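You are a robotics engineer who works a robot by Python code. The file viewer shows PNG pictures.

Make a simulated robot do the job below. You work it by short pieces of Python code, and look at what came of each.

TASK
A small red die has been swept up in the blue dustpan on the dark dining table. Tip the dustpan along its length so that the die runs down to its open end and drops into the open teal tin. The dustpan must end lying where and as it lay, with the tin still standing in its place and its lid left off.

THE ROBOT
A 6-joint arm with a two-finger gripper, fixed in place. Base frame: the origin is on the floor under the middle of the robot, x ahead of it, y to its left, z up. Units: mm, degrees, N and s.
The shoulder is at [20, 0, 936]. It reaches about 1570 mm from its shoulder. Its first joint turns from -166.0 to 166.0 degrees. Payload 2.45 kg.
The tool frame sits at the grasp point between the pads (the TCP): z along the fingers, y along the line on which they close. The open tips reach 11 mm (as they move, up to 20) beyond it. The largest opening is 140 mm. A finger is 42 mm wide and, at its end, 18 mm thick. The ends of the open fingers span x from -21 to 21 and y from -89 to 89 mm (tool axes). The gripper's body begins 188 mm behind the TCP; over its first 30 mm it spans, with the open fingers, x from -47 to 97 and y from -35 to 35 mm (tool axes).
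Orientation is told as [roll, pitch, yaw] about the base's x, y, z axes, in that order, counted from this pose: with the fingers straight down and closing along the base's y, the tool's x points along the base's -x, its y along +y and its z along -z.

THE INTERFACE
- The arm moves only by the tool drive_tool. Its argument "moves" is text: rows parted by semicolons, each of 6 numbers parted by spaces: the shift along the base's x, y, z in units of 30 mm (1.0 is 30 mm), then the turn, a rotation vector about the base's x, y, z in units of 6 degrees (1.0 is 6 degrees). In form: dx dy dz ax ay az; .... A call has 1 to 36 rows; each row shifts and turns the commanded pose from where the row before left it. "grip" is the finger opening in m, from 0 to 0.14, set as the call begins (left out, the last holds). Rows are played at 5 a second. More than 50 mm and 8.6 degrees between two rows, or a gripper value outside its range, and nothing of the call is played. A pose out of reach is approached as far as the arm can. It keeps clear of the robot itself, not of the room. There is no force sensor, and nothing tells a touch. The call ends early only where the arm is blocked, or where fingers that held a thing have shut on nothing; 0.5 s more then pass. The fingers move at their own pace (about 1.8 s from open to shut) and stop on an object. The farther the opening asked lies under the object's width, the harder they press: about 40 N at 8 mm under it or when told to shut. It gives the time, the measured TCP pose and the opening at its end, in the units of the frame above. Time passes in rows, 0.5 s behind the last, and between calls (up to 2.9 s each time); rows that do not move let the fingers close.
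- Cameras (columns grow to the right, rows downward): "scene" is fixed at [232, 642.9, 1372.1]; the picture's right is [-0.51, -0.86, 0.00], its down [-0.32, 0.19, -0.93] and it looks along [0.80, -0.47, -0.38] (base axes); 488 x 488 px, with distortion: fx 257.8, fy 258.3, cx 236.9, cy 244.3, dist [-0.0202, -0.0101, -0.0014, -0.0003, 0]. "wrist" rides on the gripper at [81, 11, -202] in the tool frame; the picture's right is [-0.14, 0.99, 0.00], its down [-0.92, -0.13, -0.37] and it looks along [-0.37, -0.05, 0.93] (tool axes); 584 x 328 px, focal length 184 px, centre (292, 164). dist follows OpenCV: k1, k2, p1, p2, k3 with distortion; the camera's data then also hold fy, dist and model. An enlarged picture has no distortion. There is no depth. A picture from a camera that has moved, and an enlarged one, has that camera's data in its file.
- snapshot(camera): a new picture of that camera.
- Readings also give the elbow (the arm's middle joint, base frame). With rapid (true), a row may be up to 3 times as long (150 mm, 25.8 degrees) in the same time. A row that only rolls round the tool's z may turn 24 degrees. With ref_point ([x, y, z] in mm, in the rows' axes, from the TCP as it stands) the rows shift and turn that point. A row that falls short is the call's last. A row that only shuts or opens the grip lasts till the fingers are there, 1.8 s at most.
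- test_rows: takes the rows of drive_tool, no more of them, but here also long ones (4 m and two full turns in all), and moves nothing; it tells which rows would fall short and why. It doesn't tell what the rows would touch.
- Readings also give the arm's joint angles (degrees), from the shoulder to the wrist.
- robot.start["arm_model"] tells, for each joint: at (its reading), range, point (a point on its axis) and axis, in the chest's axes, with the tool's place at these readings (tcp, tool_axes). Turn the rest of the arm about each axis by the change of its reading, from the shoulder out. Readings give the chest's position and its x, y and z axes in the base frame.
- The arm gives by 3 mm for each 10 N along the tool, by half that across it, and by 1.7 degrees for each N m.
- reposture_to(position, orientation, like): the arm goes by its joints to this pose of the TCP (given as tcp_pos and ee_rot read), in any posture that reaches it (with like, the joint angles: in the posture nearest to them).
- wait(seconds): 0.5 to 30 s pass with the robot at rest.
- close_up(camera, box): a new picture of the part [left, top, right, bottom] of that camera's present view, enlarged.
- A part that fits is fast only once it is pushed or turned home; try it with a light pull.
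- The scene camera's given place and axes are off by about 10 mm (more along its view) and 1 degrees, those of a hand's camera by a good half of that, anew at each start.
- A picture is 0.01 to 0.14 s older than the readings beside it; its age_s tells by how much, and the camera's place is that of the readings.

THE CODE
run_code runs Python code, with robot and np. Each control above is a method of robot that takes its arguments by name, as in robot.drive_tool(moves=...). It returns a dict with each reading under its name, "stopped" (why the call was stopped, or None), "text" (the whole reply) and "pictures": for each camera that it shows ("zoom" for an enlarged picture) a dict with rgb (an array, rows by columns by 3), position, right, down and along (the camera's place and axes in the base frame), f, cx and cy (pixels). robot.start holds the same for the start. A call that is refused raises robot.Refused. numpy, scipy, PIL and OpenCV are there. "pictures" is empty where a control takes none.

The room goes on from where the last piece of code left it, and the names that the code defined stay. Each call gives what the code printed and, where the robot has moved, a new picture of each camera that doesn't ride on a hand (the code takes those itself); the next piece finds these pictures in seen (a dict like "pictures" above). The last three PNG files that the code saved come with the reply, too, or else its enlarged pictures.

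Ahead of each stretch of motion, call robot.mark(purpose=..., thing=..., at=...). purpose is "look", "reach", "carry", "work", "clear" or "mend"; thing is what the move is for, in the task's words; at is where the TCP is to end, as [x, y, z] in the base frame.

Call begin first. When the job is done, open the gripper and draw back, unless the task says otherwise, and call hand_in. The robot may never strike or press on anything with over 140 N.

Request:
begin()

```text
The code runs in /workdir/runs/start0.
t: 0.0
tcp_pos: [530.1, 422.8, 1159.4]
ee_rot: [0.2, -0.1, 0.0]
finger_gap: 139.9
joint angles: [-41.9, 8.8, 0.0, 102.6, -1.1, 69.3, 42.3]
elbow: [137.3, 102.7, 1621.4]
chest position: [-0.7, -22.0, 940.8]
chest axes: [[1.0, 0.0, -0.0001], [0.0, 0.9997, 0.0239], [0.0001, -0.0239, 0.9997]]
at 0 s; pictures: scene
```

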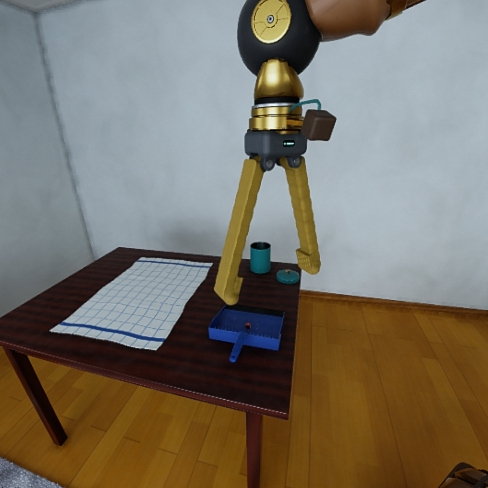

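```python
from PIL import Image
import cv2
print(robot.start['text'] if 'text' in robot.start else '')
print(robot.start['arm_model'])
def save(p,name,scale=1):
    im=Image.fromarray(p['rgb'])
    if scale!=1: im=im.resize((int(im.width*scale),int(im.height*scale)),Image.LANCZOS)
    im.save(name)
def info(p): print({k:(v if k!='rgb' else v.shape) for k,v in p.items()})
r=robot.close_up(camera='scene',box=[195,225,320,375]); z1=r['pictures']['zoom']; info(z1); save(z1,'z1.png')
r=robot.snapshot(camera='wrist'); w0=r['pictures']['wrist']; info(w0); save(w0,'w0.png',2)
r=robot.snapshot(camera='scene'); s0=r['pictures']['scene']; info(s0); save(s0,'s0.png',2)
```

```text
t: 0.0
tcp_pos: [530.1, 422.8, 1159.4]
ee_rot: [0.2, -0.1, 0.0]
finger_gap: 139.9
joint angles: [-41.9, 8.8, 0.0, 102.6, -1.1, 69.3, 42.3]
elbow: [137.3, 102.7, 1621.4]
chest position: [-0.7, -22.0, 940.8]
chest axes: [[1.0, 0.0, -0.0001], [0.0, 0.9997, 0.0239], [0.0001, -0.0239, 0.9997]]
{'at': [-41.88, 8.85, 0.0, 102.62, -1.13, 69.29, 42.25], 'range': [[-164.0, 164.0], [-84.0, 118.0], [0.0, 0.0], [2.0, 147.0], [-164.0, 164.0], [-115.0, 115.0], [-172.0, 172.0]], 'point': [[20.0, 17.0, -222.6], [19.9, 22.2, -5.5], [44.0, 48.7, 201.4], [135.4, 142.1, 676.1], [270.5, 262.7, 653.6], [529.6, 491.7, 511.2], [529.8, 488.5, 441.3]], 'axis': [[0.0001, -0.0239, -0.9997], [-0.6676, 0.7443, -0.0178], [0.0, 0.0, 0.0], [-0.6676, 0.7443, -0.0178], [0.6929, 0.6124, -0.3806], [-0.6728, 0.7389, -0.0361], [0.0026, -0.0464, -0.9989]], 'slides': [False, False, False, False, False, False, False], 'tcp': [530.5, 476.9, 191.6], 'tool_axes': [[-1.0, -0.0007, -0.0026], [-0.0006, 0.9989, -0.0464], [0.0026, -0.0464, -0.9989]]}
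{'position': array([ 232. ,  642.9, 1372.1]), 'right': array([-0.5075, -0.8616,  0.    ]), 'down': array([-0.3233,  0.1904, -0.9269]), 'along': array([ 0.7987, -0.4705, -0.3752]), 'f': 831.6, 'cx': 176.6, 'cy': 62.2, 'age_s': 0.125, 'rgb': (488, 488, 3)}
{'position': array([ 447.7,  433.1, 1360.9]), 'right': array([0.1374, 0.9905, 0.0022]), 'down': array([ 0.9199, -0.1285,  0.3706]), 'along': array([ 0.3673, -0.0488, -0.9287]), 'f': 183.7, 'cx': 292.0, 'cy': 164.0, 'age_s': 0.105, 'rgb': (328, 584, 3)}
{'position': array([ 232. ,  642.9, 1372.1]), 'right': array([-0.5075, -0.8616,  0.    ]), 'down': array([-0.3233,  0.1904, -0.9269]), 'along': array([ 0.7987, -0.4705, -0.3752]), 'f': 257.8, 'cx': 236.9, 'cy': 244.3, 'fy': 258.3, 'dist': array([-0.0202, -0.0101, -0.0014, -0.0003,  0.    ]), 'model': 'radial', 'age_s': 0.125, 'rgb': (488, 488, 3)}
at 0 s; pictures: z1.png, w0.png, s0.png
```

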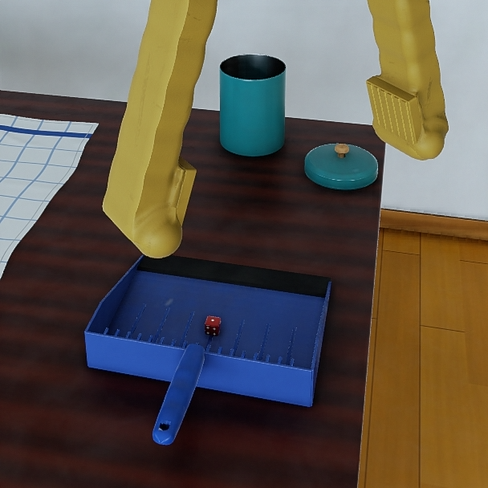

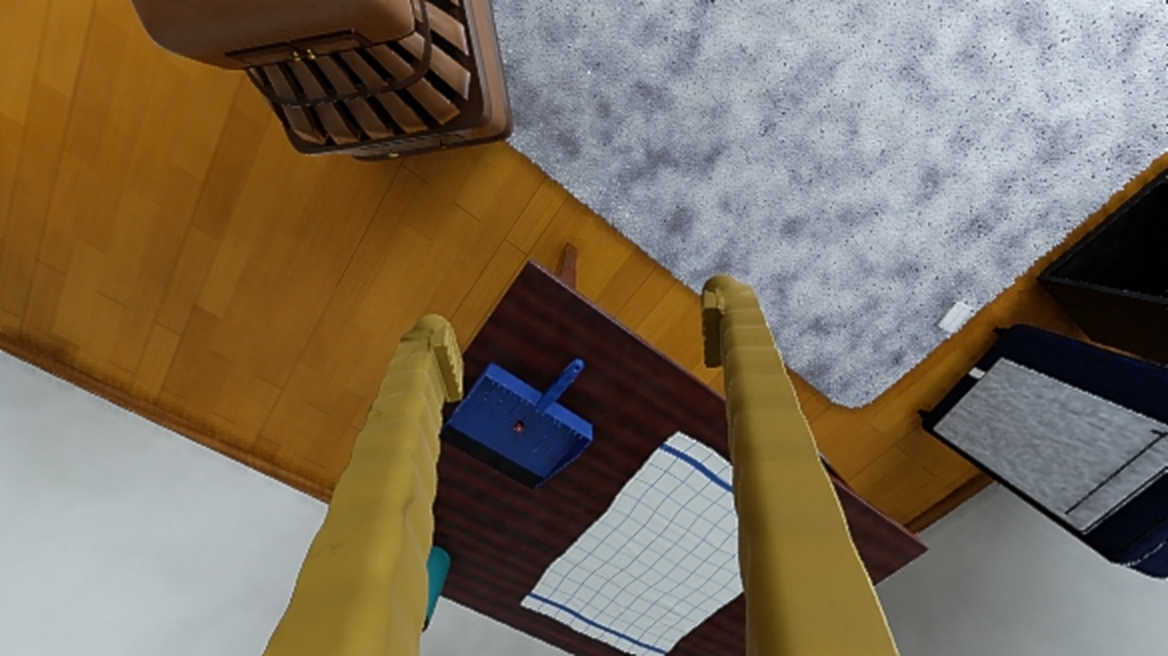

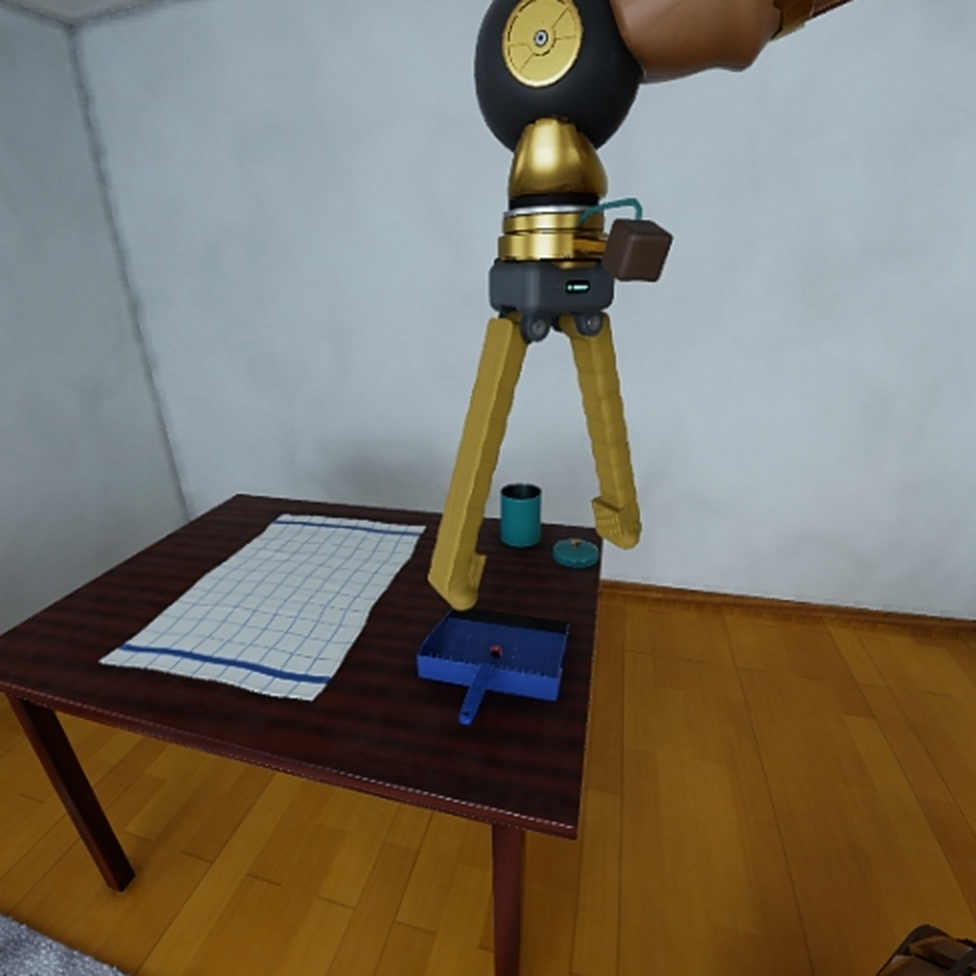

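```python
r=robot.close_up(camera='scene',box=[203,290,289,376]); z2=r['pictures']['zoom']; info(z2); save(z2,'z2.png',2)
r=robot.close_up(camera='wrist',box=[200,170,325,250]); z3=r['pictures']['zoom']; info(z3); save(z3,'z3.png',2)
r=robot.close_up(camera='scene',box=[235,222,315,302]); z4=r['pictures']['zoom']; info(z4); save(z4,'z4.png',2)
```

```text
{'position': array([ 232. ,  642.9, 1372.1]), 'right': array([-0.5075, -0.8616,  0.    ]), 'down': array([-0.3233,  0.1904, -0.9269]), 'along': array([ 0.7987, -0.4705, -0.3752]), 'f': 1445.1, 'cx': 192.4, 'cy': -256.0, 'age_s': 0.125, 'rgb': (488, 488, 3)}
{'position': array([ 447.7,  433.1, 1360.9]), 'right': array([0.1374, 0.9905, 0.0022]), 'down': array([ 0.9199, -0.1285,  0.3706]), 'along': array([ 0.3673, -0.0488, -0.9287]), 'f': 753.3, 'cx': 412.9, 'cy': -24.6, 'age_s': 0.105, 'rgb': (328, 584, 3)}
{'position': array([ 232. ,  642.9, 1372.1]), 'right': array([-0.5075, -0.8616,  0.    ]), 'down': array([-0.3233,  0.1904, -0.9269]), 'along': array([ 0.7987, -0.4705, -0.3752]), 'f': 1564.7, 'cx': 11.7, 'cy': 135.9, 'age_s': 0.125, 'rgb': (488, 488, 3)}
at 0 s; pictures: z2.png, z3.png, z4.png
```

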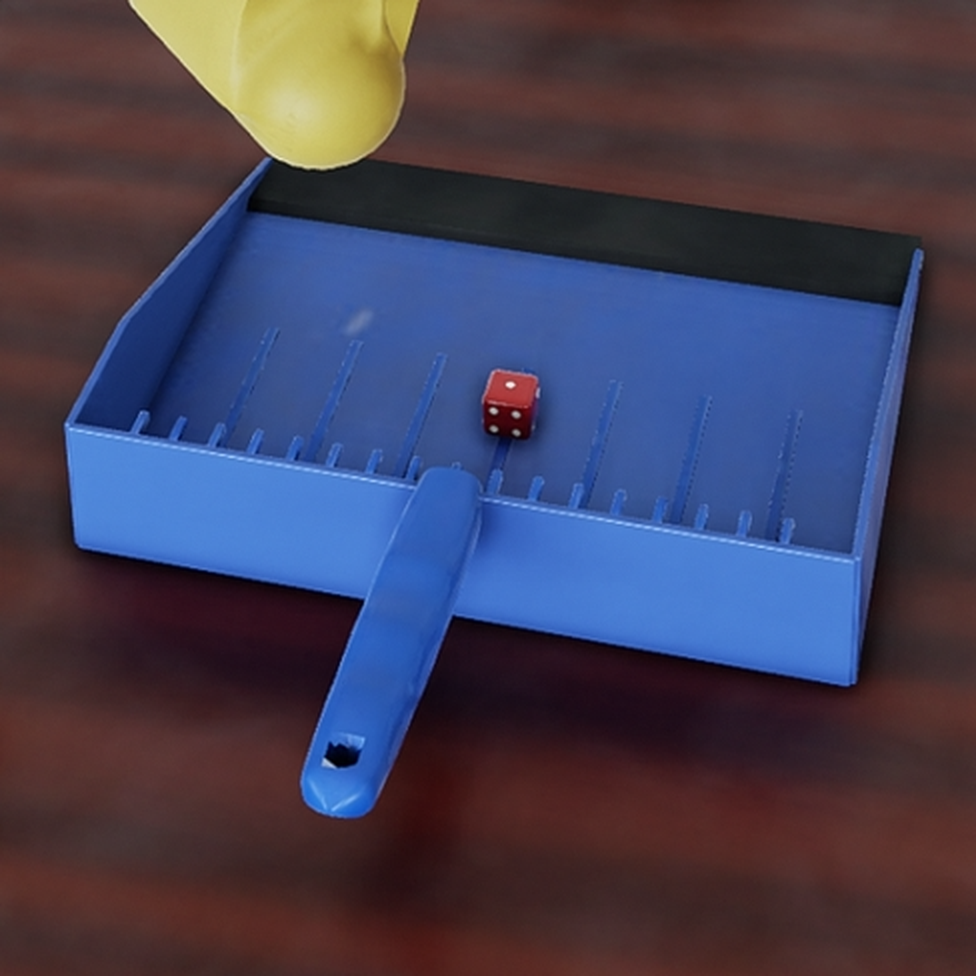

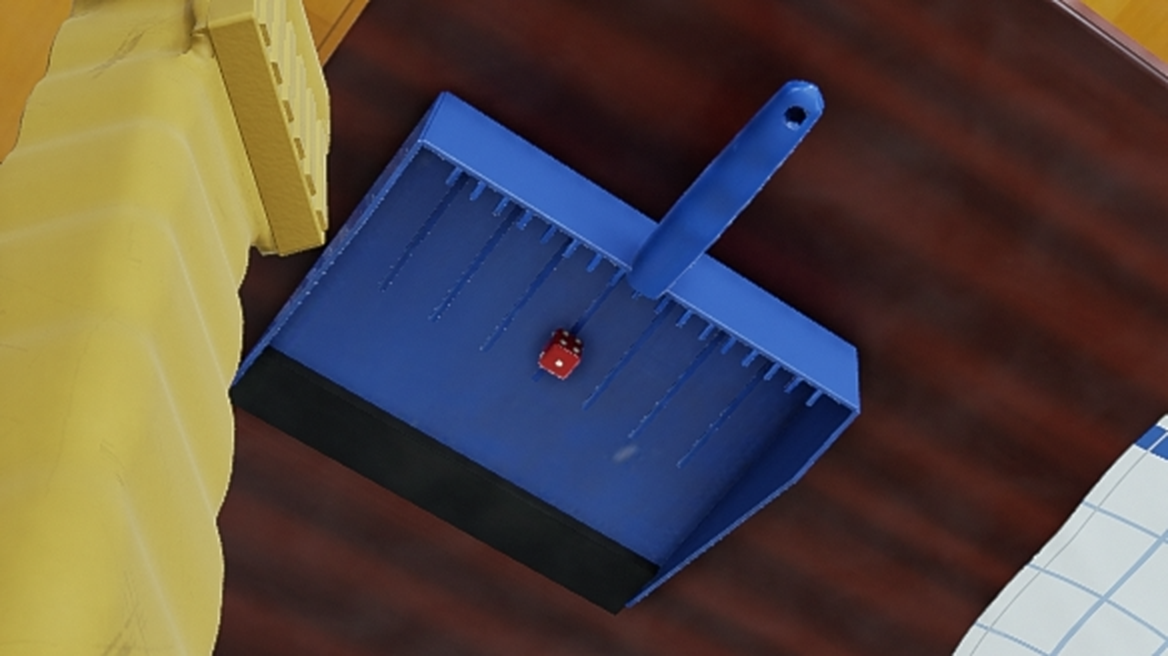

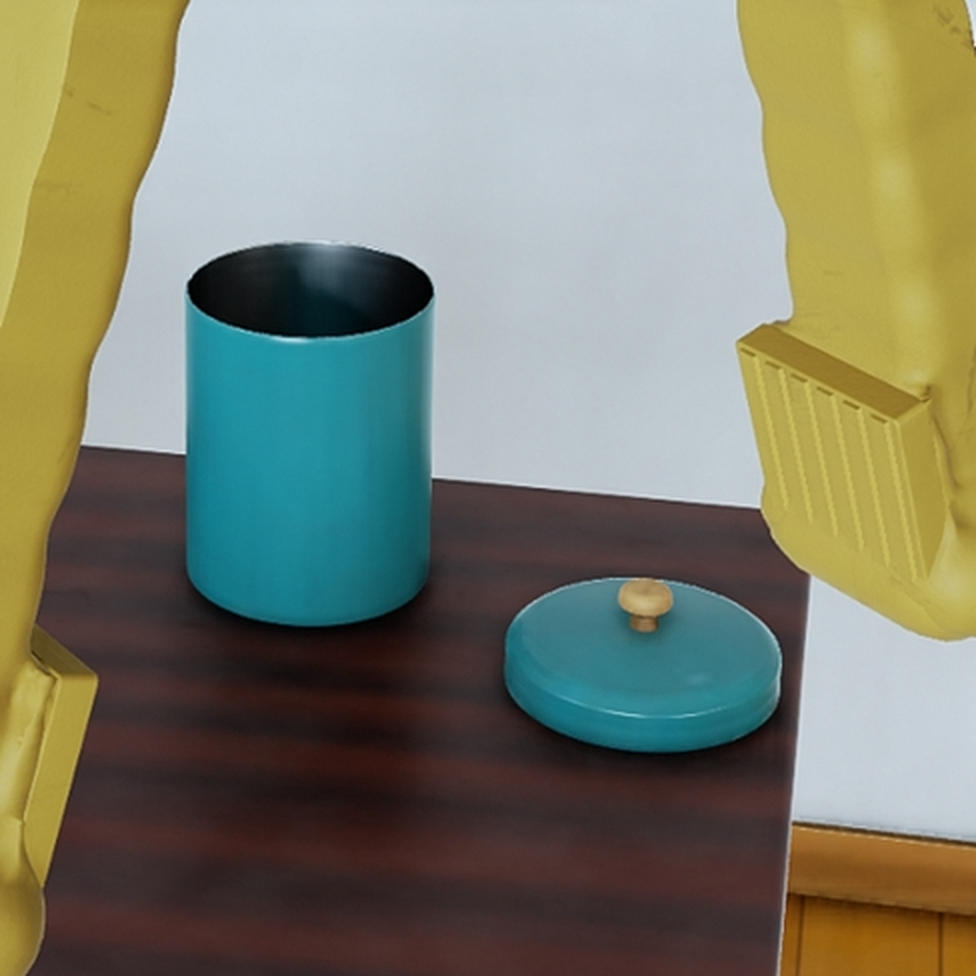

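```python
np.set_printoptions(precision=1,suppress=True)
def ray(p,u,v,s=1):
    u=u/s; v=v/s
    if 'dist' in p:
        K=np.array([[p['f'],0,p['cx']],[0,p['fy'],p['cy']],[0,0,1]])
        x,y=cv2.undistortPoints(np.array([[[u,v]]],float),K,np.array(p['dist']))[0,0]
    else:
        x=(u-p['cx'])/p['f']; y=(v-p['cy'])/p['f']
    d=p['right']*x+p['down']*y+p['along']
    return np.array(p['position'],float),d/np.linalg.norm(d)
def tri(*rs):
    A=np.zeros((3,3));b=np.zeros(3)
    for o,d in rs:
        M=np.eye(3)-np.outer(d,d);A+=M;b+=M@o
    X=np.linalg.solve(A,b)
    return X,[float(np.linalg.norm(np.cross(X-o,d)).round(1)) for o,d in rs]
def onz(r,z):
    o,d=r; return o+d*(z-o[2])/d[2]
def proj(p,X,s=1):
    q=np.array(X,float)-p['position']
    x=q@p['right']/(q@p['along']);y=q@p['down']/(q@p['along'])
    return np.array([(p['cx']+p['f']*x)*s,(p['cy']+p['f']*y)*s]).T
pairs={'hole':((343,750),(796,117)),'die':((510,385),(559,363)),'topL':((68,425),(858,411)),'topR':((857,557),(421,141)),
'botL':((76,546),(856,347)),'botR':((854,686),(444,92)),'lipR':((921,238),(231,400)),'rubL':((247,210),(658,567)),'rubR':((900,305),(269,346)),'htip':((335,812),(811,84))}
for k,(a,b) in pairs.items():
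    print(k,*tri(ray(z2,*a,2),ray(z3,*b,2)))
print('table corner',tri(ray(s0,577,828,2),ray(w0,529,260,2)))
print('cloth',tri(ray(s0,313,700,2),ray(w0,679,431,2)),tri(ray(s0,426,527,2),ray(w0,521,604,2)))
```

```text
hole [730.7 374.  801.3] [12.1, 12.1]
die [857.4 242.3 773. ] [13.2, 13.2]
topL [882.3 380.7 799.8] [12.6, 12.6]
topR [726.  211.5 790.3] [12.6, 12.6]
botL [880.9 380.8 755. ] [12.5, 12.5]
botR [726.4 209.4 742.2] [13.3, 13.3]
lipR [861.3  75.9 763.4] [16.5, 16.5]
rubL [987.3 266.3 768.6] [13.4, 13.4]
rubR [839.1 100.7 758.5] [14.3, 14.3]
htip [720.6 381.9 793.4] [11.8, 11.8]
table corner (array([550.3, 316.1, 731.4]), [11.6, 11.6])
cloth (array([914.8, 550. , 760.2]), [13.0, 13.0]) (array([1291.4,  167.5,  814.6]), [14.8, 14.8])
at 0 s; pictures: none, as the robot has not moved
```

```python
r=robot.close_up(camera='scene',box=[205,205,330,330]); z5=r['pictures']['zoom']; info(z5); save(z5,'z5.png',2)
r=robot.close_up(camera='wrist',box=[190,110,400,228]); z6=r['pictures']['zoom']; info(z6); save(z6,'z6.png',2)
r=robot.close_up(camera='wrist',box=[190,200,418,328]); z7=r['pictures']['zoom']; info(z7); save(z7,'z7.png',2)
```

```text
{'position': array([ 232. ,  642.9, 1372.1]), 'right': array([-0.5, -0.9,  0. ]), 'down': array([-0.3,  0.2, -0.9]), 'along': array([ 0.8, -0.5, -0.4]), 'f': 1000.2, 'cx': 124.0, 'cy': 152.8, 'age_s': 0.125, 'rgb': (488, 488, 3)}
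{'position': array([ 447.7,  433.1, 1360.9]), 'right': array([0.1, 1. , 0. ]), 'down': array([ 0.9, -0.1,  0.4]), 'along': array([ 0.4, -0. , -0.9]), 'f': 510.7, 'cx': 283.7, 'cy': 150.1, 'age_s': 0.105, 'rgb': (328, 584, 3)}
{'position': array([ 447.7,  433.1, 1360.9]), 'right': array([0.1, 1. , 0. ]), 'down': array([ 0.9, -0.1,  0.4]), 'along': array([ 0.4, -0. , -0.9]), 'f': 470.6, 'cx': 261.3, 'cy': -92.1, 'age_s': 0.105, 'rgb': (328, 584, 3)}
at 0 s; pictures: z5.png, z6.png, z7.png
```

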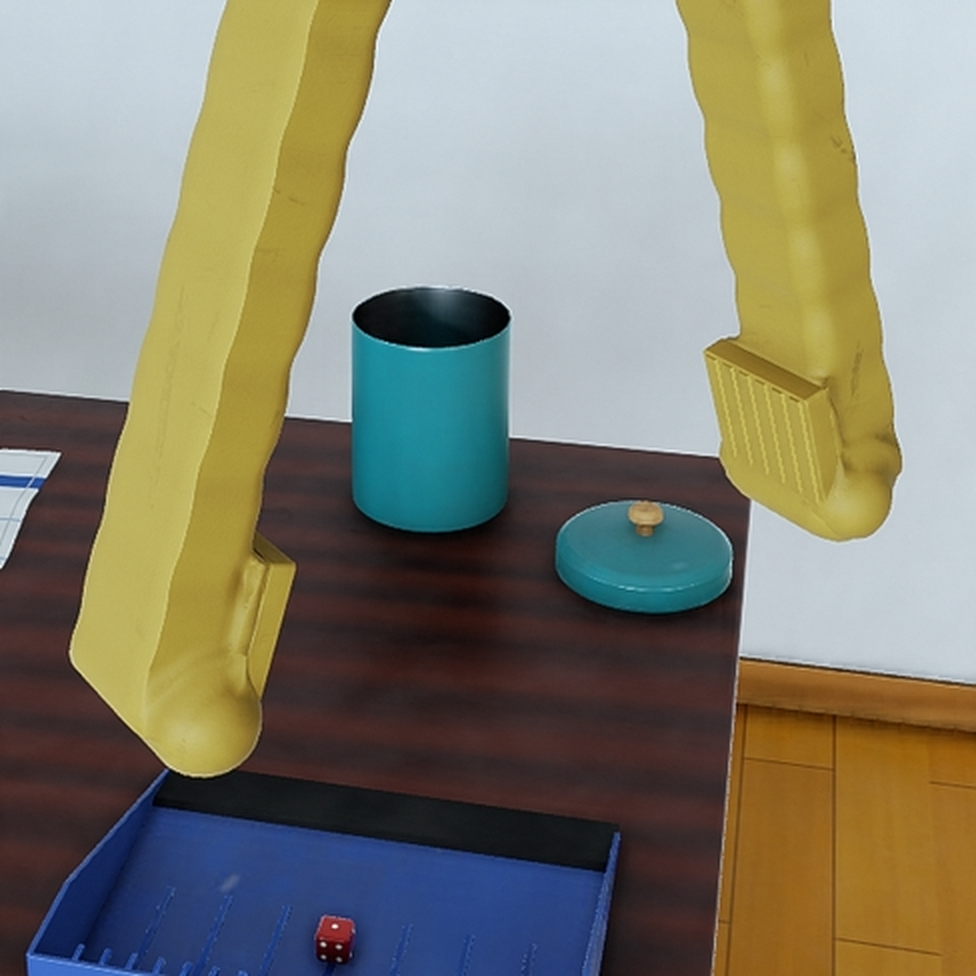

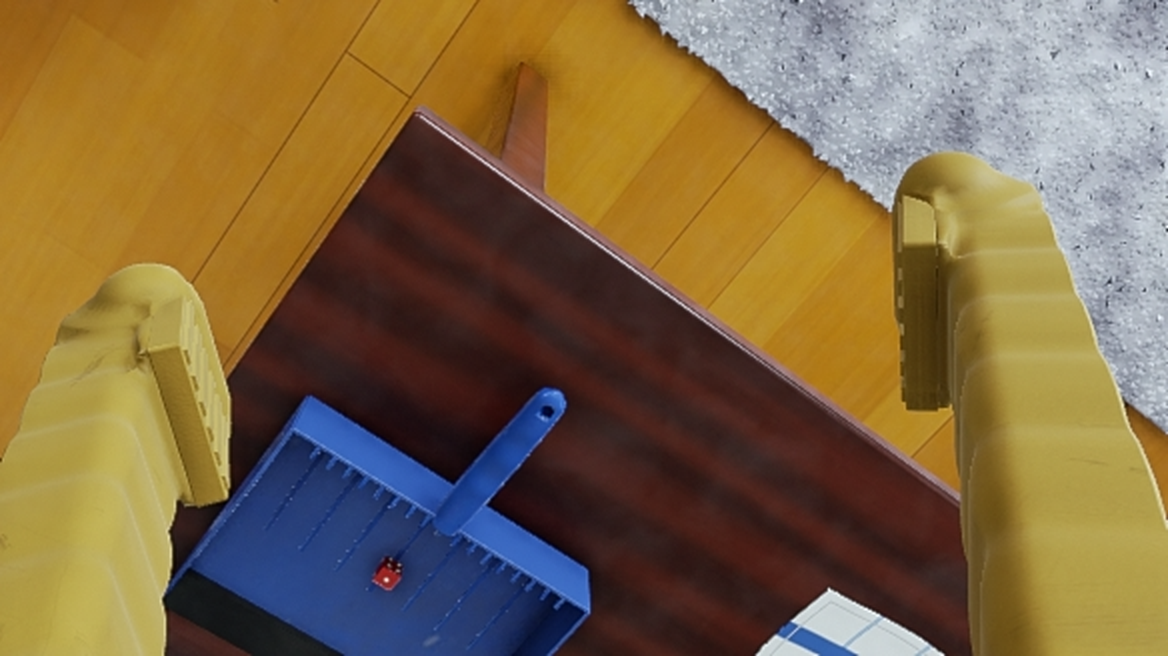

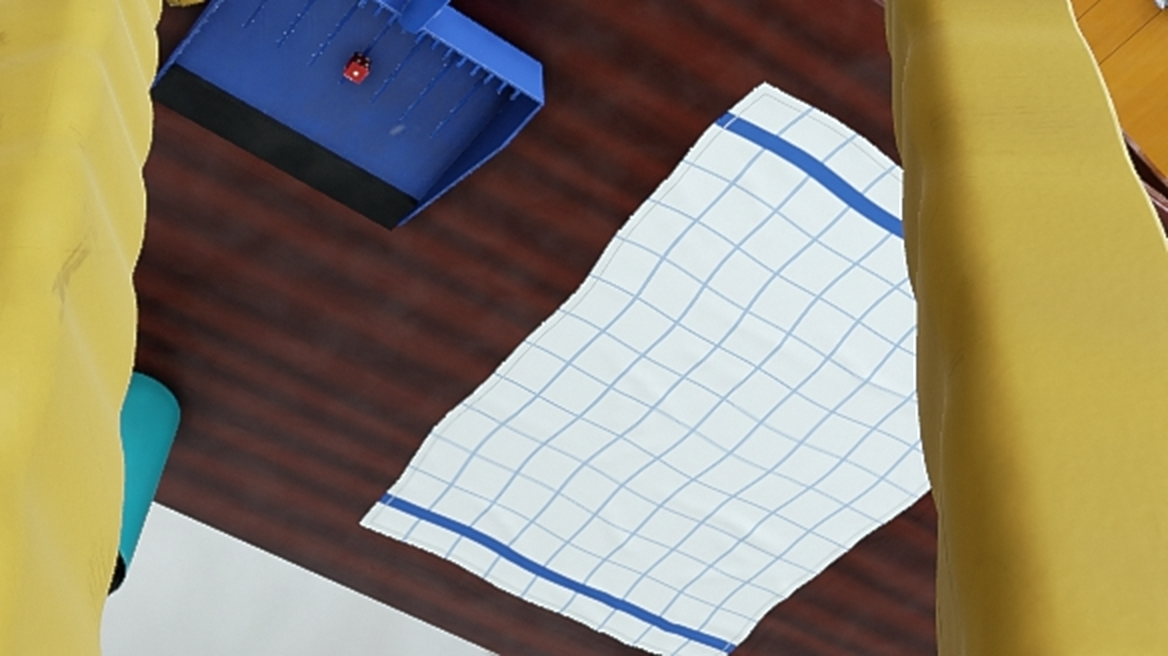

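```python
r=robot.close_up(camera='scene',box=[40,215,225,400]); z8=r['pictures']['zoom']; info(z8); save(z8,'z8.png',2)
r=robot.close_up(camera='scene',box=[220,370,320,470]); z9=r['pictures']['zoom']; info(z9); save(z9,'z9.png',2)
r=robot.close_up(camera='scene',box=[225,60,345,180]); z10=r['pictures']['zoom']; info(z10); save(z10,'z10.png',2)
```

```text
{'position': array([ 232. ,  642.9, 1372.1]), 'right': array([-0.5, -0.9,  0. ]), 'down': array([-0.3,  0.2, -0.9]), 'along': array([ 0.8, -0.5, -0.4]), 'f': 657.0, 'cx': 518.3, 'cy': 76.3, 'age_s': 0.125, 'rgb': (488, 488, 3)}
{'position': array([ 232. ,  642.9, 1372.1]), 'right': array([-0.5, -0.9,  0. ]), 'down': array([-0.3,  0.2, -0.9]), 'along': array([ 0.8, -0.5, -0.4]), 'f': 1184.8, 'cx': 86.5, 'cy': -581.1, 'age_s': 0.125, 'rgb': (488, 488, 3)}
{'position': array([ 232. ,  642.9, 1372.1]), 'right': array([-0.5, -0.9,  0. ]), 'down': array([-0.3,  0.2, -0.9]), 'along': array([ 0.8, -0.5, -0.4]), 'f': 1024.3, 'cx': 49.1, 'cy': 743.1, 'age_s': 0.125, 'rgb': (488, 488, 3)}
at 0 s; pictures: z8.png, z9.png, z10.png
```

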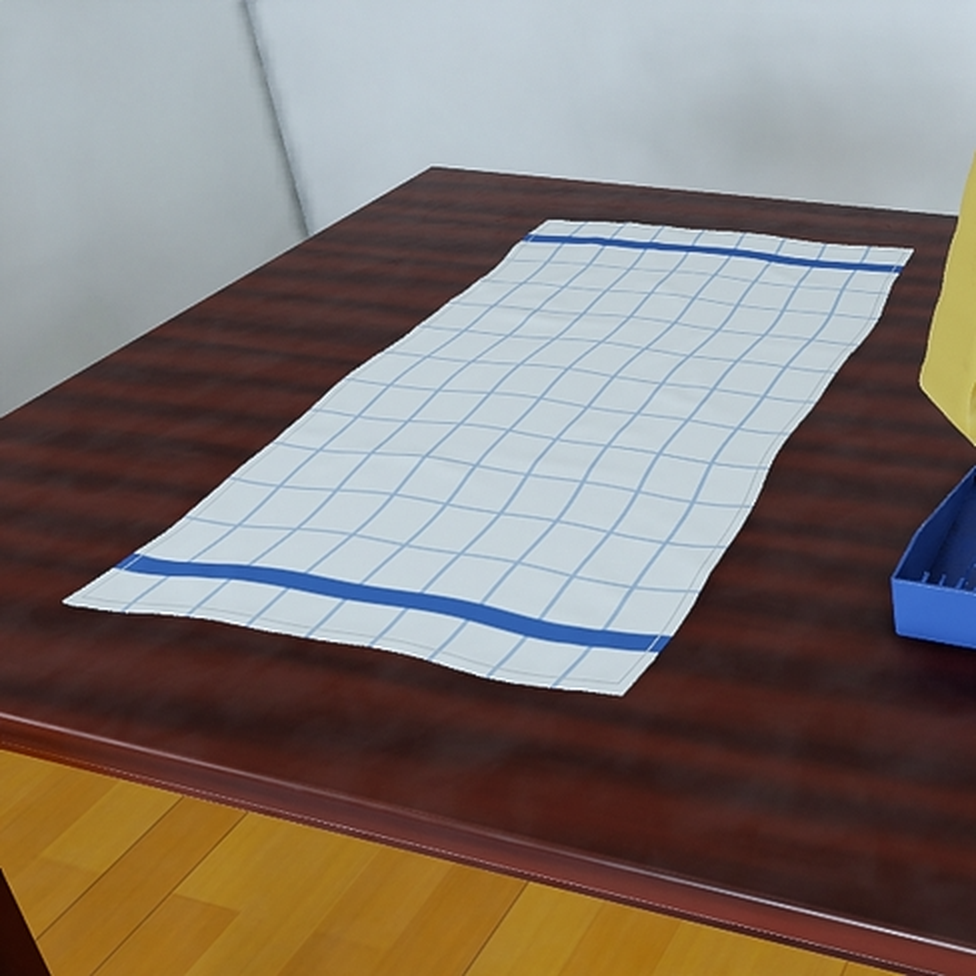

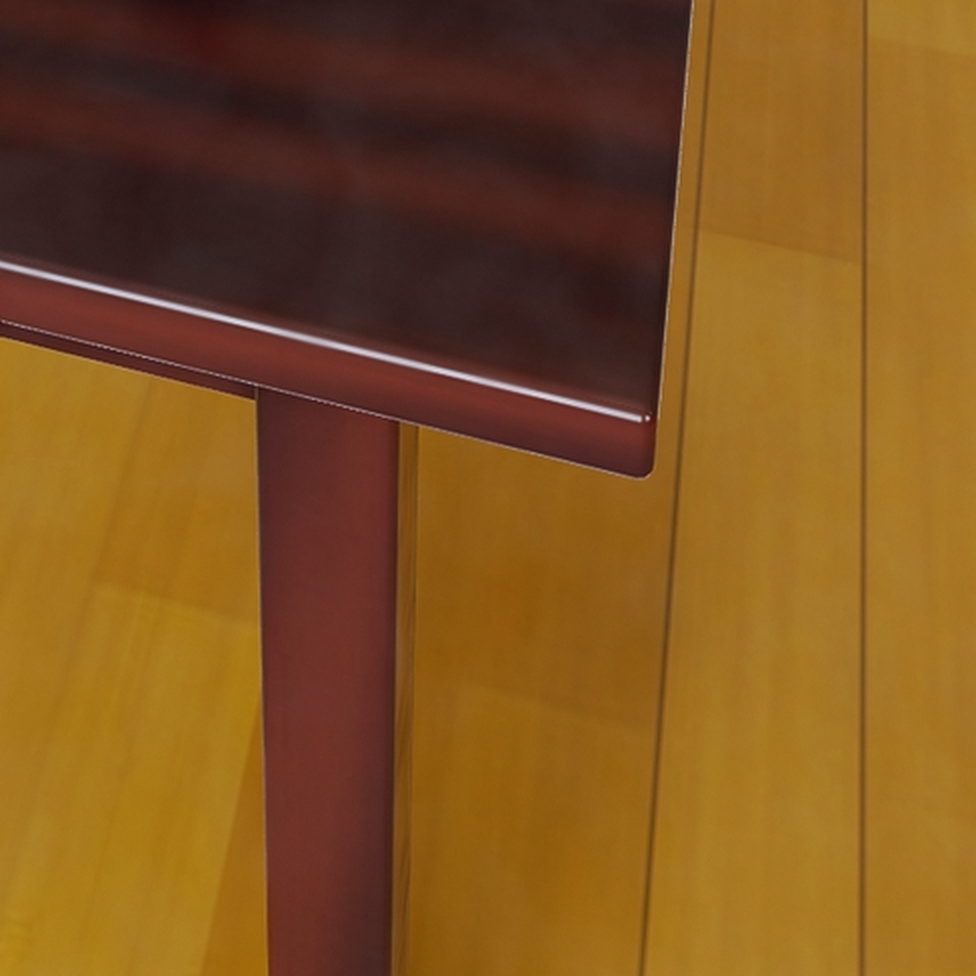

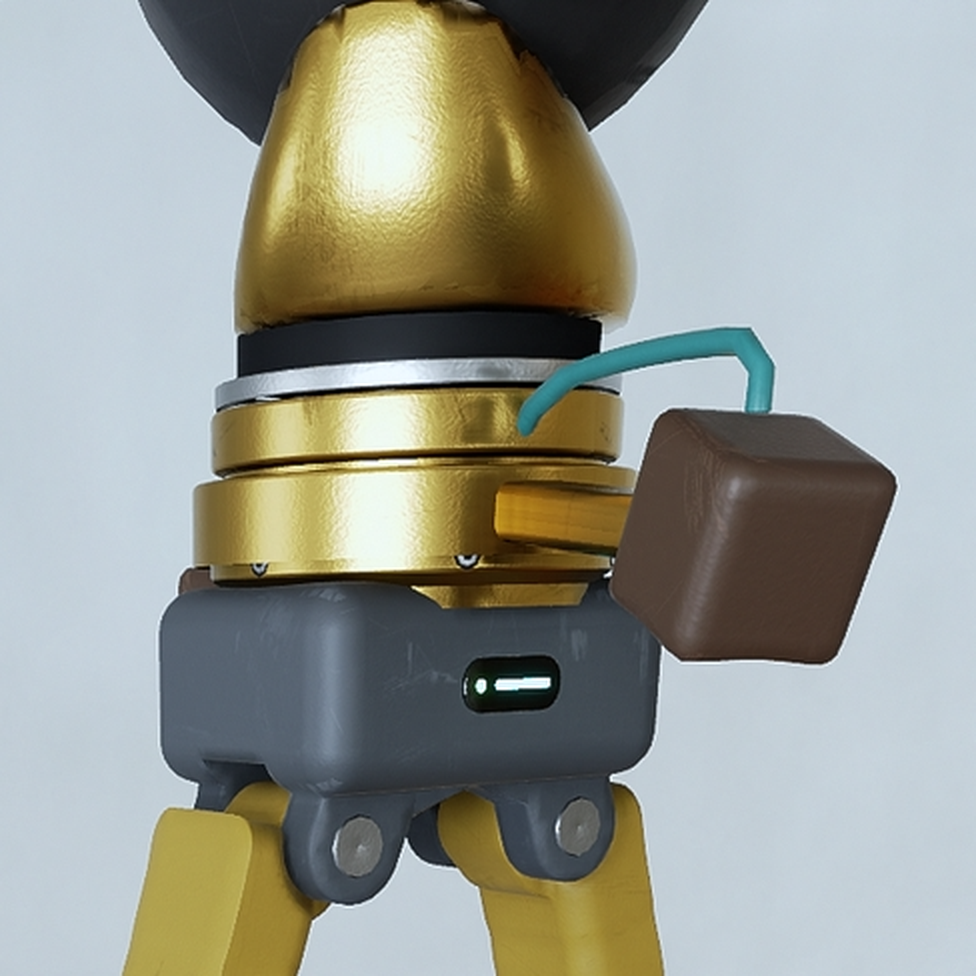

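```python
from scipy.spatial.transform import Rotation as Rot
from scipy.optimize import least_squares
R0=np.diag([-1.,1,-1])
def Rtool(e): return Rot.from_euler('xyz',e,degrees=True).as_matrix()@R0
def camR(p): return np.array([p['right'],p['down'],p['along']]).T
def corr(p,c):
    R=camR(p); U,_,Vt=np.linalg.svd(R); R=U@Vt
    q=dict(p); q['position']=np.array(p['position'])+R@c[:3]
    R2=R@Rot.from_rotvec(np.radians(c[3:6])).as_matrix()
    q['right'],q['down'],q['along']=R2.T
    return q
def isscene(p): return np.linalg.norm(np.array(p['position'])-[232,642.9,1372.1])<1
T0=(np.array(robot.start['tcp_pos']),Rtool(robot.start['ee_rot']))
obs=[]
for k,(a,b) in pairs.items():
    if k in('htip',): continue
    obs+= [(k,z2,a),(k,z3,b)]
obs+=[('tc',z9,(648,417)),('tc',z6,(417,112)),('c1',z8,(624,696)),('c1',z7,(765,82)),('c2',z8,(914,249)),('c2',z7,(359,522)),
('c3',z8,(526,238)),('c3',z7,(733,650)),('c4',z8,(665,644)),('c4',z7,(722,118))]
padobs=[(T0,(-1,-1),z5,(704,350)),(T0,(1,-1),z5,(808,402)),(T0,(1,1),z5,(296,563)),
(T0,(1,-1),z6,(181,345)),(T0,(-1,-1),z6,(226,501)),(T0,(1,1),z6,(902,247)),(T0,(-1,1),z6,(906,410))]
level={'tc':(-2,1.5),'c1':(2,2),'c2':(2,2),'c3':(2,2),'c4':(2,2),'botL':(1,1),'botR':(1,1),'lipR':(1,1.5),'lipL':(1,1.5)}
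def BA(obs,padobs,verbose=True):
    names=sorted({o[0] for o in obs})
    X0=[tri(*[ray(p,*uv,2) for k,p,uv in obs if k==n])[0] for n in names]
    x0=np.r_[np.zeros(12),750,20,63,-20,np.ravel(X0)]
    def res(x):
        cs,cw,zt,pad=x[:6],x[6:12],x[12],x[13:16]; X=dict(zip(names,x[16:].reshape(-1,3)))
        out=[cs/np.array([8,8,14,.8,.8,.8]),cw/np.array([4,4,5,.5,.5,.5])]
        cache={}
        def C(p):
            if id(p) not in cache: cache[id(p)]=corr(p,cs if isscene(p) else cw)
            return cache[id(p)]
        for k,p,uv in obs: out.append((proj(C(p),X[k],2)-uv)/2.0)
        for T,s,p,uv in padobs: out.append((proj(C(p),T[0]+T[1]@(pad*[s[0],s[1],1]),2)-uv)/3.0)
        for k,(d,s) in level.items():
            if k in X: out.append([(X[k][2]-zt-d)/s])
        out.append([(X['topL'][2]-X['topR'][2])/1])
        return np.concatenate(out)
    s=least_squares(res,x0,loss='soft_l1',f_scale=2)
    x=s.x; sd=np.sqrt(np.diag(np.linalg.inv(s.jac.T@s.jac)))
    X=dict(zip(names,x[16:].reshape(-1,3)))
    if verbose:
        with np.printoptions(precision=2):
            print('cs',x[:6],'cw',x[6:12],'zt',x[12].round(1),sd[12].round(1),'pad',x[13:16],'cost',s.cost)
        for i,n in enumerate(names): print(n,X[n],sd[16+3*i:19+3*i],[np.linalg.norm(s.fun[12+2*j:14+2*j]*2).round(1).item() for j,o in enumerate(obs) if o[0]==n])
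        print('pad res',s.fun[12+2*len(obs):12+2*len(obs)+2*len(padobs)]*3)
    return x[:6],x[6:12],x[12],X
cs,cw,zt,X=BA(obs,padobs)
def CC(p): return corr(p,cs if isscene(p) else cw)
q=CC(z4)
a=onz(ray(q,186,575,2),zt);b=onz(ray(q,430,575,2),zt);c=onz(ray(q,308,627,2),zt);print(a,b,c,np.linalg.norm(a-b))
```

```text
cs [-9.03 -4.02 -3.5  -0.3  -1.1   1.27] cw [3.74 0.55 2.06 0.03 0.15 0.46] zt 711.4 20.1 pad [ 16.2   64.08 -33.17] cost 11.627745864298909
botL [926.3 388.7 712.4] [13.2  3.8 20.1] [1.1, 1.8]
botR [750.2 213.4 712.2] [ 8.   7.3 20.1] [0.7, 0.9]
c1 [969.9 569.7 713.2] [14.7  6.2 20.2] [1.2, 1.4]
c2 [1471.4  119.8  713.3] [30.9 11.2 20.3] [0.9, 0.8]
c3 [1755.2  493.7  713.5] [40.7  7.6 20.2] [1.8, 1.5]
c4 [1002.7  532.4  713.2] [15.7  5.4 20.2] [0.3, 0.4]
die [899.3 240.8 731. ] [12.7  6.8 19.9] [0.6, 0.8]
hole [757.  383.1 772.4] [ 7.8  3.1 18.1] [0.3, 0.5]
lipR [907.8  58.6 712.5] [12.8 12.  20.2] [3.3, 5.3]
rubL [1053.4  260.8  713.2] [18.   6.8 20.9] [0.7, 1.0]
rubR [876.8  92.4 717.1] [12.5 11.4 20.8] [0.4, 0.6]
tc [565.3 328.3 709.7] [ 3.7  4.1 20.1] [0.5, 1.4]
topL [926.9 387.9 760.5] [13.   3.6 18.6] [0.5, 0.7]
topR [750.9 213.8 760.7] [ 7.8  7.1 18.6] [0.7, 1.1]
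pad res [ 0.2  1.  -0.2 -0.1 -1.  -1.  -1.6  0.2  1.6 -1.7 -0.2 -0.7  0.   1.8]
[1295.7  -23.3  711.4] [1236.1 -115.3  711.4] [1226.1  -41.8  711.4] 109.60306859778272
at 0 s; pictures: none, as the robot has not moved
```

```python
def Rz(a): return Rot.from_euler('z',a,degrees=True).as_matrix()
def Ry(a): return Rot.from_euler('y',a,degrees=True).as_matrix()
def fmt(rows): return '; '.join(' '.join(f'{v:.4f}' for v in r) for r in rows)
def rows_from(poses):
    out=[]
    for (p0,Ra),(p1,Rb) in zip(poses[:-1],poses[1:]):
        out.append(np.r_[(p1-p0)/30,Rot.from_matrix(Rb@Ra.T).as_rotvec(degrees=True)/6])
    return out
def ease(n): 
    t=np.linspace(0,1,n+1); return t*t*(3-2*t)
def line(A,B,n):
    rv=Rot.from_matrix(B[1]@A[1].T).as_rotvec()
    return [(A[0]+(B[0]-A[0])*s,Rot.from_rotvec(rv*s).as_matrix()@A[1]) for s in ease(n)]
yaw=-45.3
for lean in (0,15):
    Rg=Rz(yaw)@Ry(-lean)@R0
    G=np.array([797,343,765.])
    P=[T0,(G-Rg[:,2]*130,Rg),(G,Rg),(G+[0,0,170],Rg),(np.array([1075,125,935.]),Rg),(np.array([1126,71,1060.]),Rz(yaw)@Ry(35-lean)@R0),(np.array([1160,40,1100.]),Rz(yaw)@Ry(50-lean)@R0)]
    print(robot.test_rows(moves=fmt(rows_from(P)))['text'])
```

```text
would fall short: row 5, 6 (row 5: joint 5 at its end (1 is at the shoulder); short by 37.0 mm and 9.0 degrees; no clear posture reaches the last pose from here)
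would fall short: row 6 (row 6: joint 5 at its end (1 is at the shoulder); short by 62.0 mm and 15.0 degrees; no clear posture reaches the last pose from here)
at 0 s; pictures: scene
```

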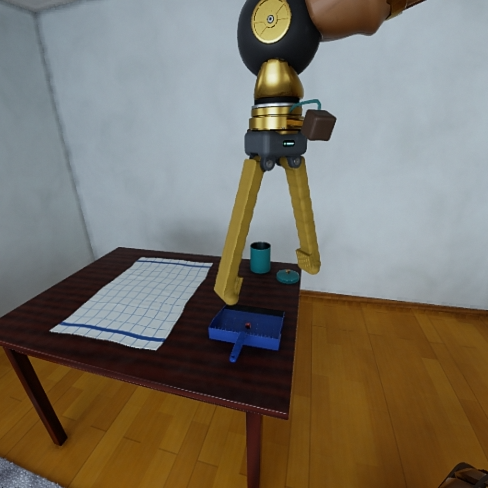

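```python
for lean in (30,35):
    Rg=Rz(yaw)@Ry(-lean)@R0
    G=np.array([797,343,765.])
    P=[T0,(G-Rg[:,2]*130,Rg),(G,Rg),(G+[0,0,170],Rg),(np.array([1075,125,935.]),Rg),(np.array([1126,71,1060.]),Rz(yaw)@Ry(35-lean)@R0),(np.array([1160,40,1100.]),Rz(yaw)@Ry(48-lean)@R0),(np.array([1175,25,1110.]),Rz(yaw)@Ry(54-lean)@R0)]
    print(robot.test_rows(moves=fmt(rows_from(P)))['text'])
```

```text
would fall short: row 6, 7 (row 6: joint 5 at its end (1 is at the shoulder); short by 31.0 mm and 7.0 degrees; no clear posture reaches the last pose from here)
would fall short: row 6, 7 (row 6: joint 5 at its end (1 is at the shoulder); short by 20.0 mm and 4.0 degrees; no clear posture reaches the last pose from here; it does with the tool turned by [-1.0, -29.0, -7.0] degrees about the base axes)
at 0 s; pictures: scene
```

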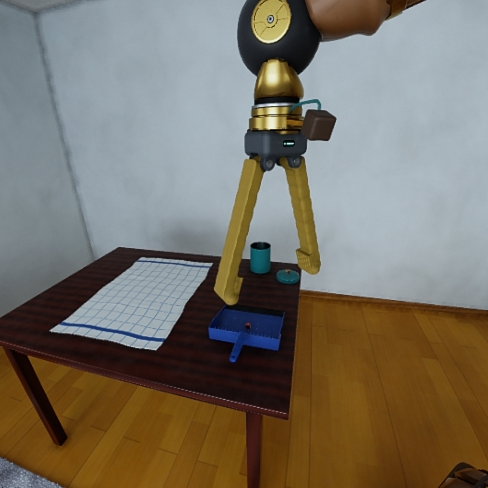

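```python
am=robot.start['arm_model']
print([k for k in robot.start])
chP=np.array([-0.7,-22.0,940.8]); chR=np.array([[1.0,0,-0.0001],[0,0.9997,0.0239],[0.0001,-0.0239,0.9997]]).T
q0=np.array(am['at']); idx=[0,1,3,4,5,6]
def fk(q6):
    p=np.array(am['tcp']);R=np.array(am['tool_axes']).T
    for j,i in reversed(list(enumerate(idx))):
        ax=np.array(am['axis'][i]);ax=ax/np.linalg.norm(ax);o=np.array(am['point'][i])
        Q=Rot.from_rotvec(ax*np.radians(q6[j]-q0[i])).as_matrix();p=o+Q@(p-o);R=Q@R
    return chP+chR@p,chR@R
def ik(p,R,qi=q0[idx]):
    def f(q):
        a,B=fk(q);return np.r_[a-p,Rot.from_matrix(B@R.T).as_rotvec()*400]
    s=least_squares(f,qi);return s.x,np.linalg.norm(s.fun)
print(fk(q0[idx])[0])
tin=np.array([1266,-69,865.])
for lean in (30,40,50):
    print('lean',lean,'grasp',ik(G,Rz(yaw)@Ry(-lean)@R0)[0])
    for h in (-45,-30,-15):
        for tilt in (35,45,55):
            Rp=Rz(h)@Ry(tilt); p=tin+Rz(h)@[-20,0,12]-Rp@[245,0,-50]
            qq,e=ik(p,Rp@Ry(-lean)@R0); print('  ',h,tilt,p,qq,round(e,1))
```

```text
['stopped', 'text', 't', 'tcp_pos', 'ee_rot', 'finger_gap', 'joint angles', 'elbow', 'chest position', 'chest axes', 'pictures', 'arm_model']
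[ 529.8  450.2 1143.7]
lean 30 grasp [-34.5  36.6 109.  -49.8  40.1 120.4]
   -45 35 [1130.2   66.8 1058.5] [-2.4 52.1 37.8  3.7 93.5 47.5] 0.0
   -45 45 [1154.4   42.6 1085.6] [  0.8  64.8   8.9  11.7 114.9  48.5] 20.7
   -45 55 [1181.5   15.5 1106.4] [  4.   65.2   8.9  19.7 117.7  49.5] 73.7
   -30 35 [1099.7   27.  1058.5] [-0.7 48.  46.   2.5 90.2 30.6] 0.0
   -30 45 [1129.3    9.9 1085.6] [  1.6  64.7   8.9   8.1 118.4  31.6] 11.9
   -30 55 [1162.5   -9.2 1106.4] [  3.8  65.2   8.9  13.9 121.9  32.7] 76.7
   -15 35 [1080.5  -19.3 1058.5] [ 1.4 45.9 50.2  1.2 88.7 13.5] 0.0
   -15 45 [1113.5  -28.1 1085.6] [  2.4  64.7   8.9   3.8 120.5  14.1] 6.6
   -15 55 [1150.5  -38.1 1106.4] [  3.5  65.1   8.9   6.5 124.4  14.7] 78.6
lean 40 grasp [-37.7  38.4 110.2 -62.5  46.  134. ]
   -45 35 [1130.2   66.8 1058.5] [-4.5 46.7 48.7 -3.8 81.4 50. ] 0.0
   -45 45 [1154.4   42.6 1085.6] [ -1.1  58.5  21.4   3.7 103.5  46.9] 0.0
   -45 55 [1181.5   15.5 1106.4] [  2.1  64.2   8.9  11.5 113.6  47.3] 48.1
   -30 35 [1099.7   27.  1058.5] [-2.2 42.3 57.3 -2.7 76.2 32.8] 0.0
   -30 45 [1129.3    9.9 1085.6] [ 0.2 53.1 32.8  2.5 98.4 30. ] 0.0
   -30 55 [1162.5   -9.2 1106.4] [  2.5  64.1   8.9   8.  116.6  30.7] 44.3
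   -15 35 [1080.5  -19.3 1058.5] [ 0.7 39.9 61.8 -1.3 73.4 14.6] 0.0
   -15 45 [1113.5  -28.1 1085.6] [ 1.8 50.9 37.5  1.1 96.5 13.3] 0.0
   -15 55 [1150.5  -38.1 1106.4] [  2.9  64.    8.9   3.7 118.3  13.7] 42.1
lean 50 grasp [-40.5  40.9 111.  -71.7  53.6 144.3]
   -45 35 [1130.2   66.8 1058.5] [ -6.8  42.7  57.5 -12.4  70.8  54.9] 0.0
   -45 45 [1154.4   42.6 1085.6] [-3.2 50.1 39.  -3.7 87.5 48.2] 0.0
   -45 55 [1181.5   15.5 1106.4] [  0.2  63.4   8.9   3.8 109.5  46. ] 20.6
   -30 35 [1099.7   27.  1058.5] [-3.9 37.8 66.9 -9.3 63.1 37.2] 0.0
   -30 45 [1129.3    9.9 1085.6] [-1.2 45.6 47.9 -2.6 82.1 31.5] 0.0
   -30 55 [1162.5   -9.2 1106.4] [  1.2  63.2   8.9   2.6 111.4  29.7] 9.9
   -15 35 [1080.5  -19.3 1058.5] [-0.1 35.  71.9 -4.5 58.7 17. ] 0.0
   -15 45 [1113.5  -28.1 1085.6] [ 1.1 43.3 52.4 -1.2 79.4 14. ] 0.0
   -15 55 [1150.5  -38.1 1106.4] [  2.3  63.2   8.9   1.2 112.5  13.2] 3.5
at 0 s; pictures: none, as the robot has not moved
```

```python
lean=40
Rg=Rz(yaw)@Ry(-lean)@R0
cmd=T0
def pose(r): return (np.array(r['tcp_pos'],float),Rtool(r['ee_rot']))
def run(poses,grip=None):
    global cmd,last
    kw={} if grip is None else {'grip':grip}
    last=robot.drive_tool(moves=fmt(rows_from(poses)),**kw)
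    cmd=poses[-1]
    m=pose(last)
    print(last['text']); print('err',m[0]-cmd[0],Rot.from_matrix(m[1]@cmd[1].T).as_rotvec(degrees=True))
    return m
pre=(G+Rz(yaw)@[-55,0,115],Rg)
robot.mark(purpose='reach',thing='blue dustpan',at=pre[0].tolist())
T1=run(line(cmd,pre,16),grip=0.08)
w1=robot.snapshot(camera='wrist')['pictures']['wrist']; save(w1,'w1.png',2); info(w1)
```

```text
t: 4.2
tcp_pos: [758.5, 383.8, 879.0]
ee_rot: [-0.1, -39.9, -45.4]
finger_gap: 80.3
joint angles: [-43.1, 33.1, 0.0, 106.8, -53.6, 54.5, 126.3]
elbow: [330.4, 290.1, 1495.4]
joints allow a turn about the tool's z of: [40.0, -290.0]
chest position: [-0.7, -22.0, 940.8]
chest axes: [[1.0, 0.0, -0.0001], [0.0, 0.9997, 0.0238], [0.0001, -0.0238, 0.9997]]
err [ 0.2  1.7 -1. ] [ 0.   0.1 -0.2]
{'position': array([630.7, 527. , 981.2]), 'right': array([0.8, 0.6, 0.1]), 'down': array([ 0.2, -0.4,  0.9]), 'along': array([ 0.6, -0.7, -0.5]), 'f': 183.7, 'cx': 292.0, 'cy': 164.0, 'age_s': 0.111, 'rgb': (328, 584, 3)}
at 4 s; pictures: scene, w1.png
```

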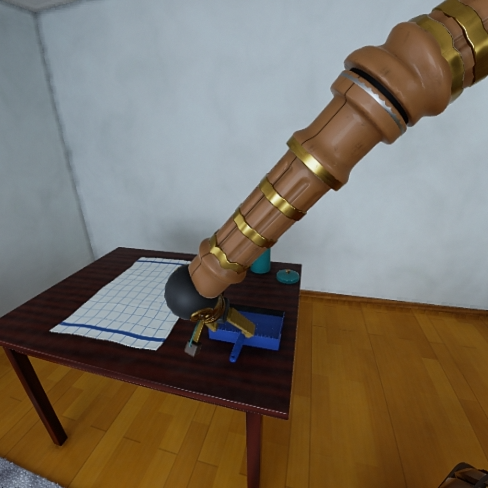

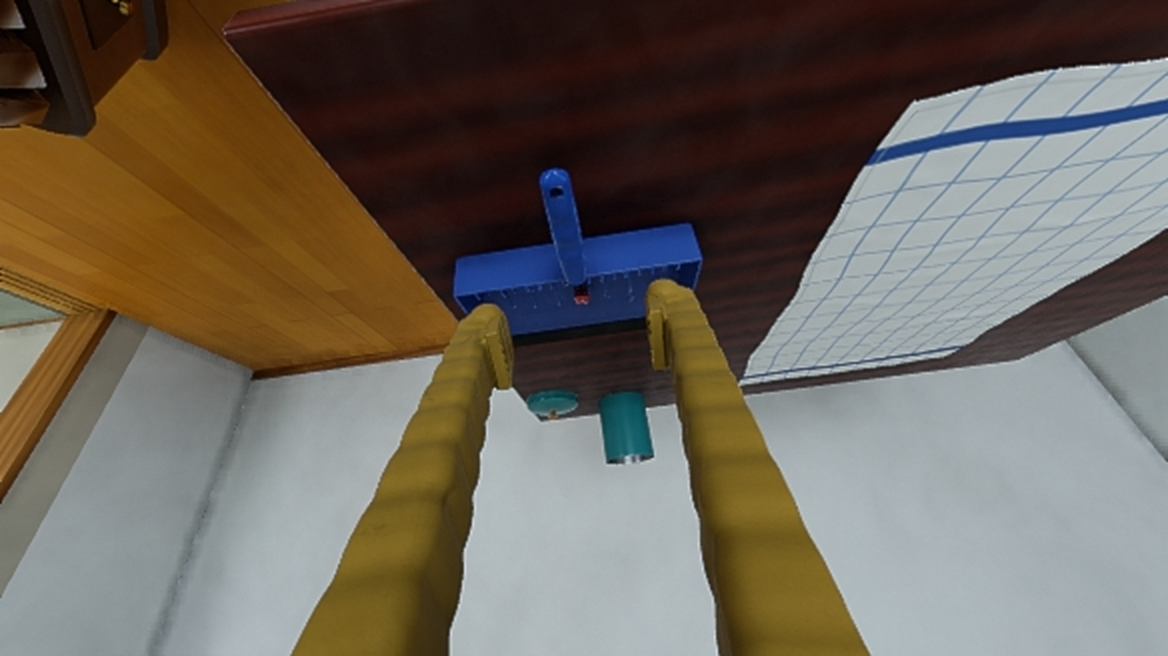

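```python
def cu(cam,box,name):
    p=robot.close_up(camera=cam,box=box)['pictures']['zoom']; save(p,name+'.png',2); return p
a1=cu('wrist',[205,78,375,174],'a1')
a2=cu('wrist',[250,184,348,239],'a2')
a3=cu('wrist',[330,40,584,205],'a3')
```

```text
at 4 s; pictures: a1.png, a2.png, a3.png
```

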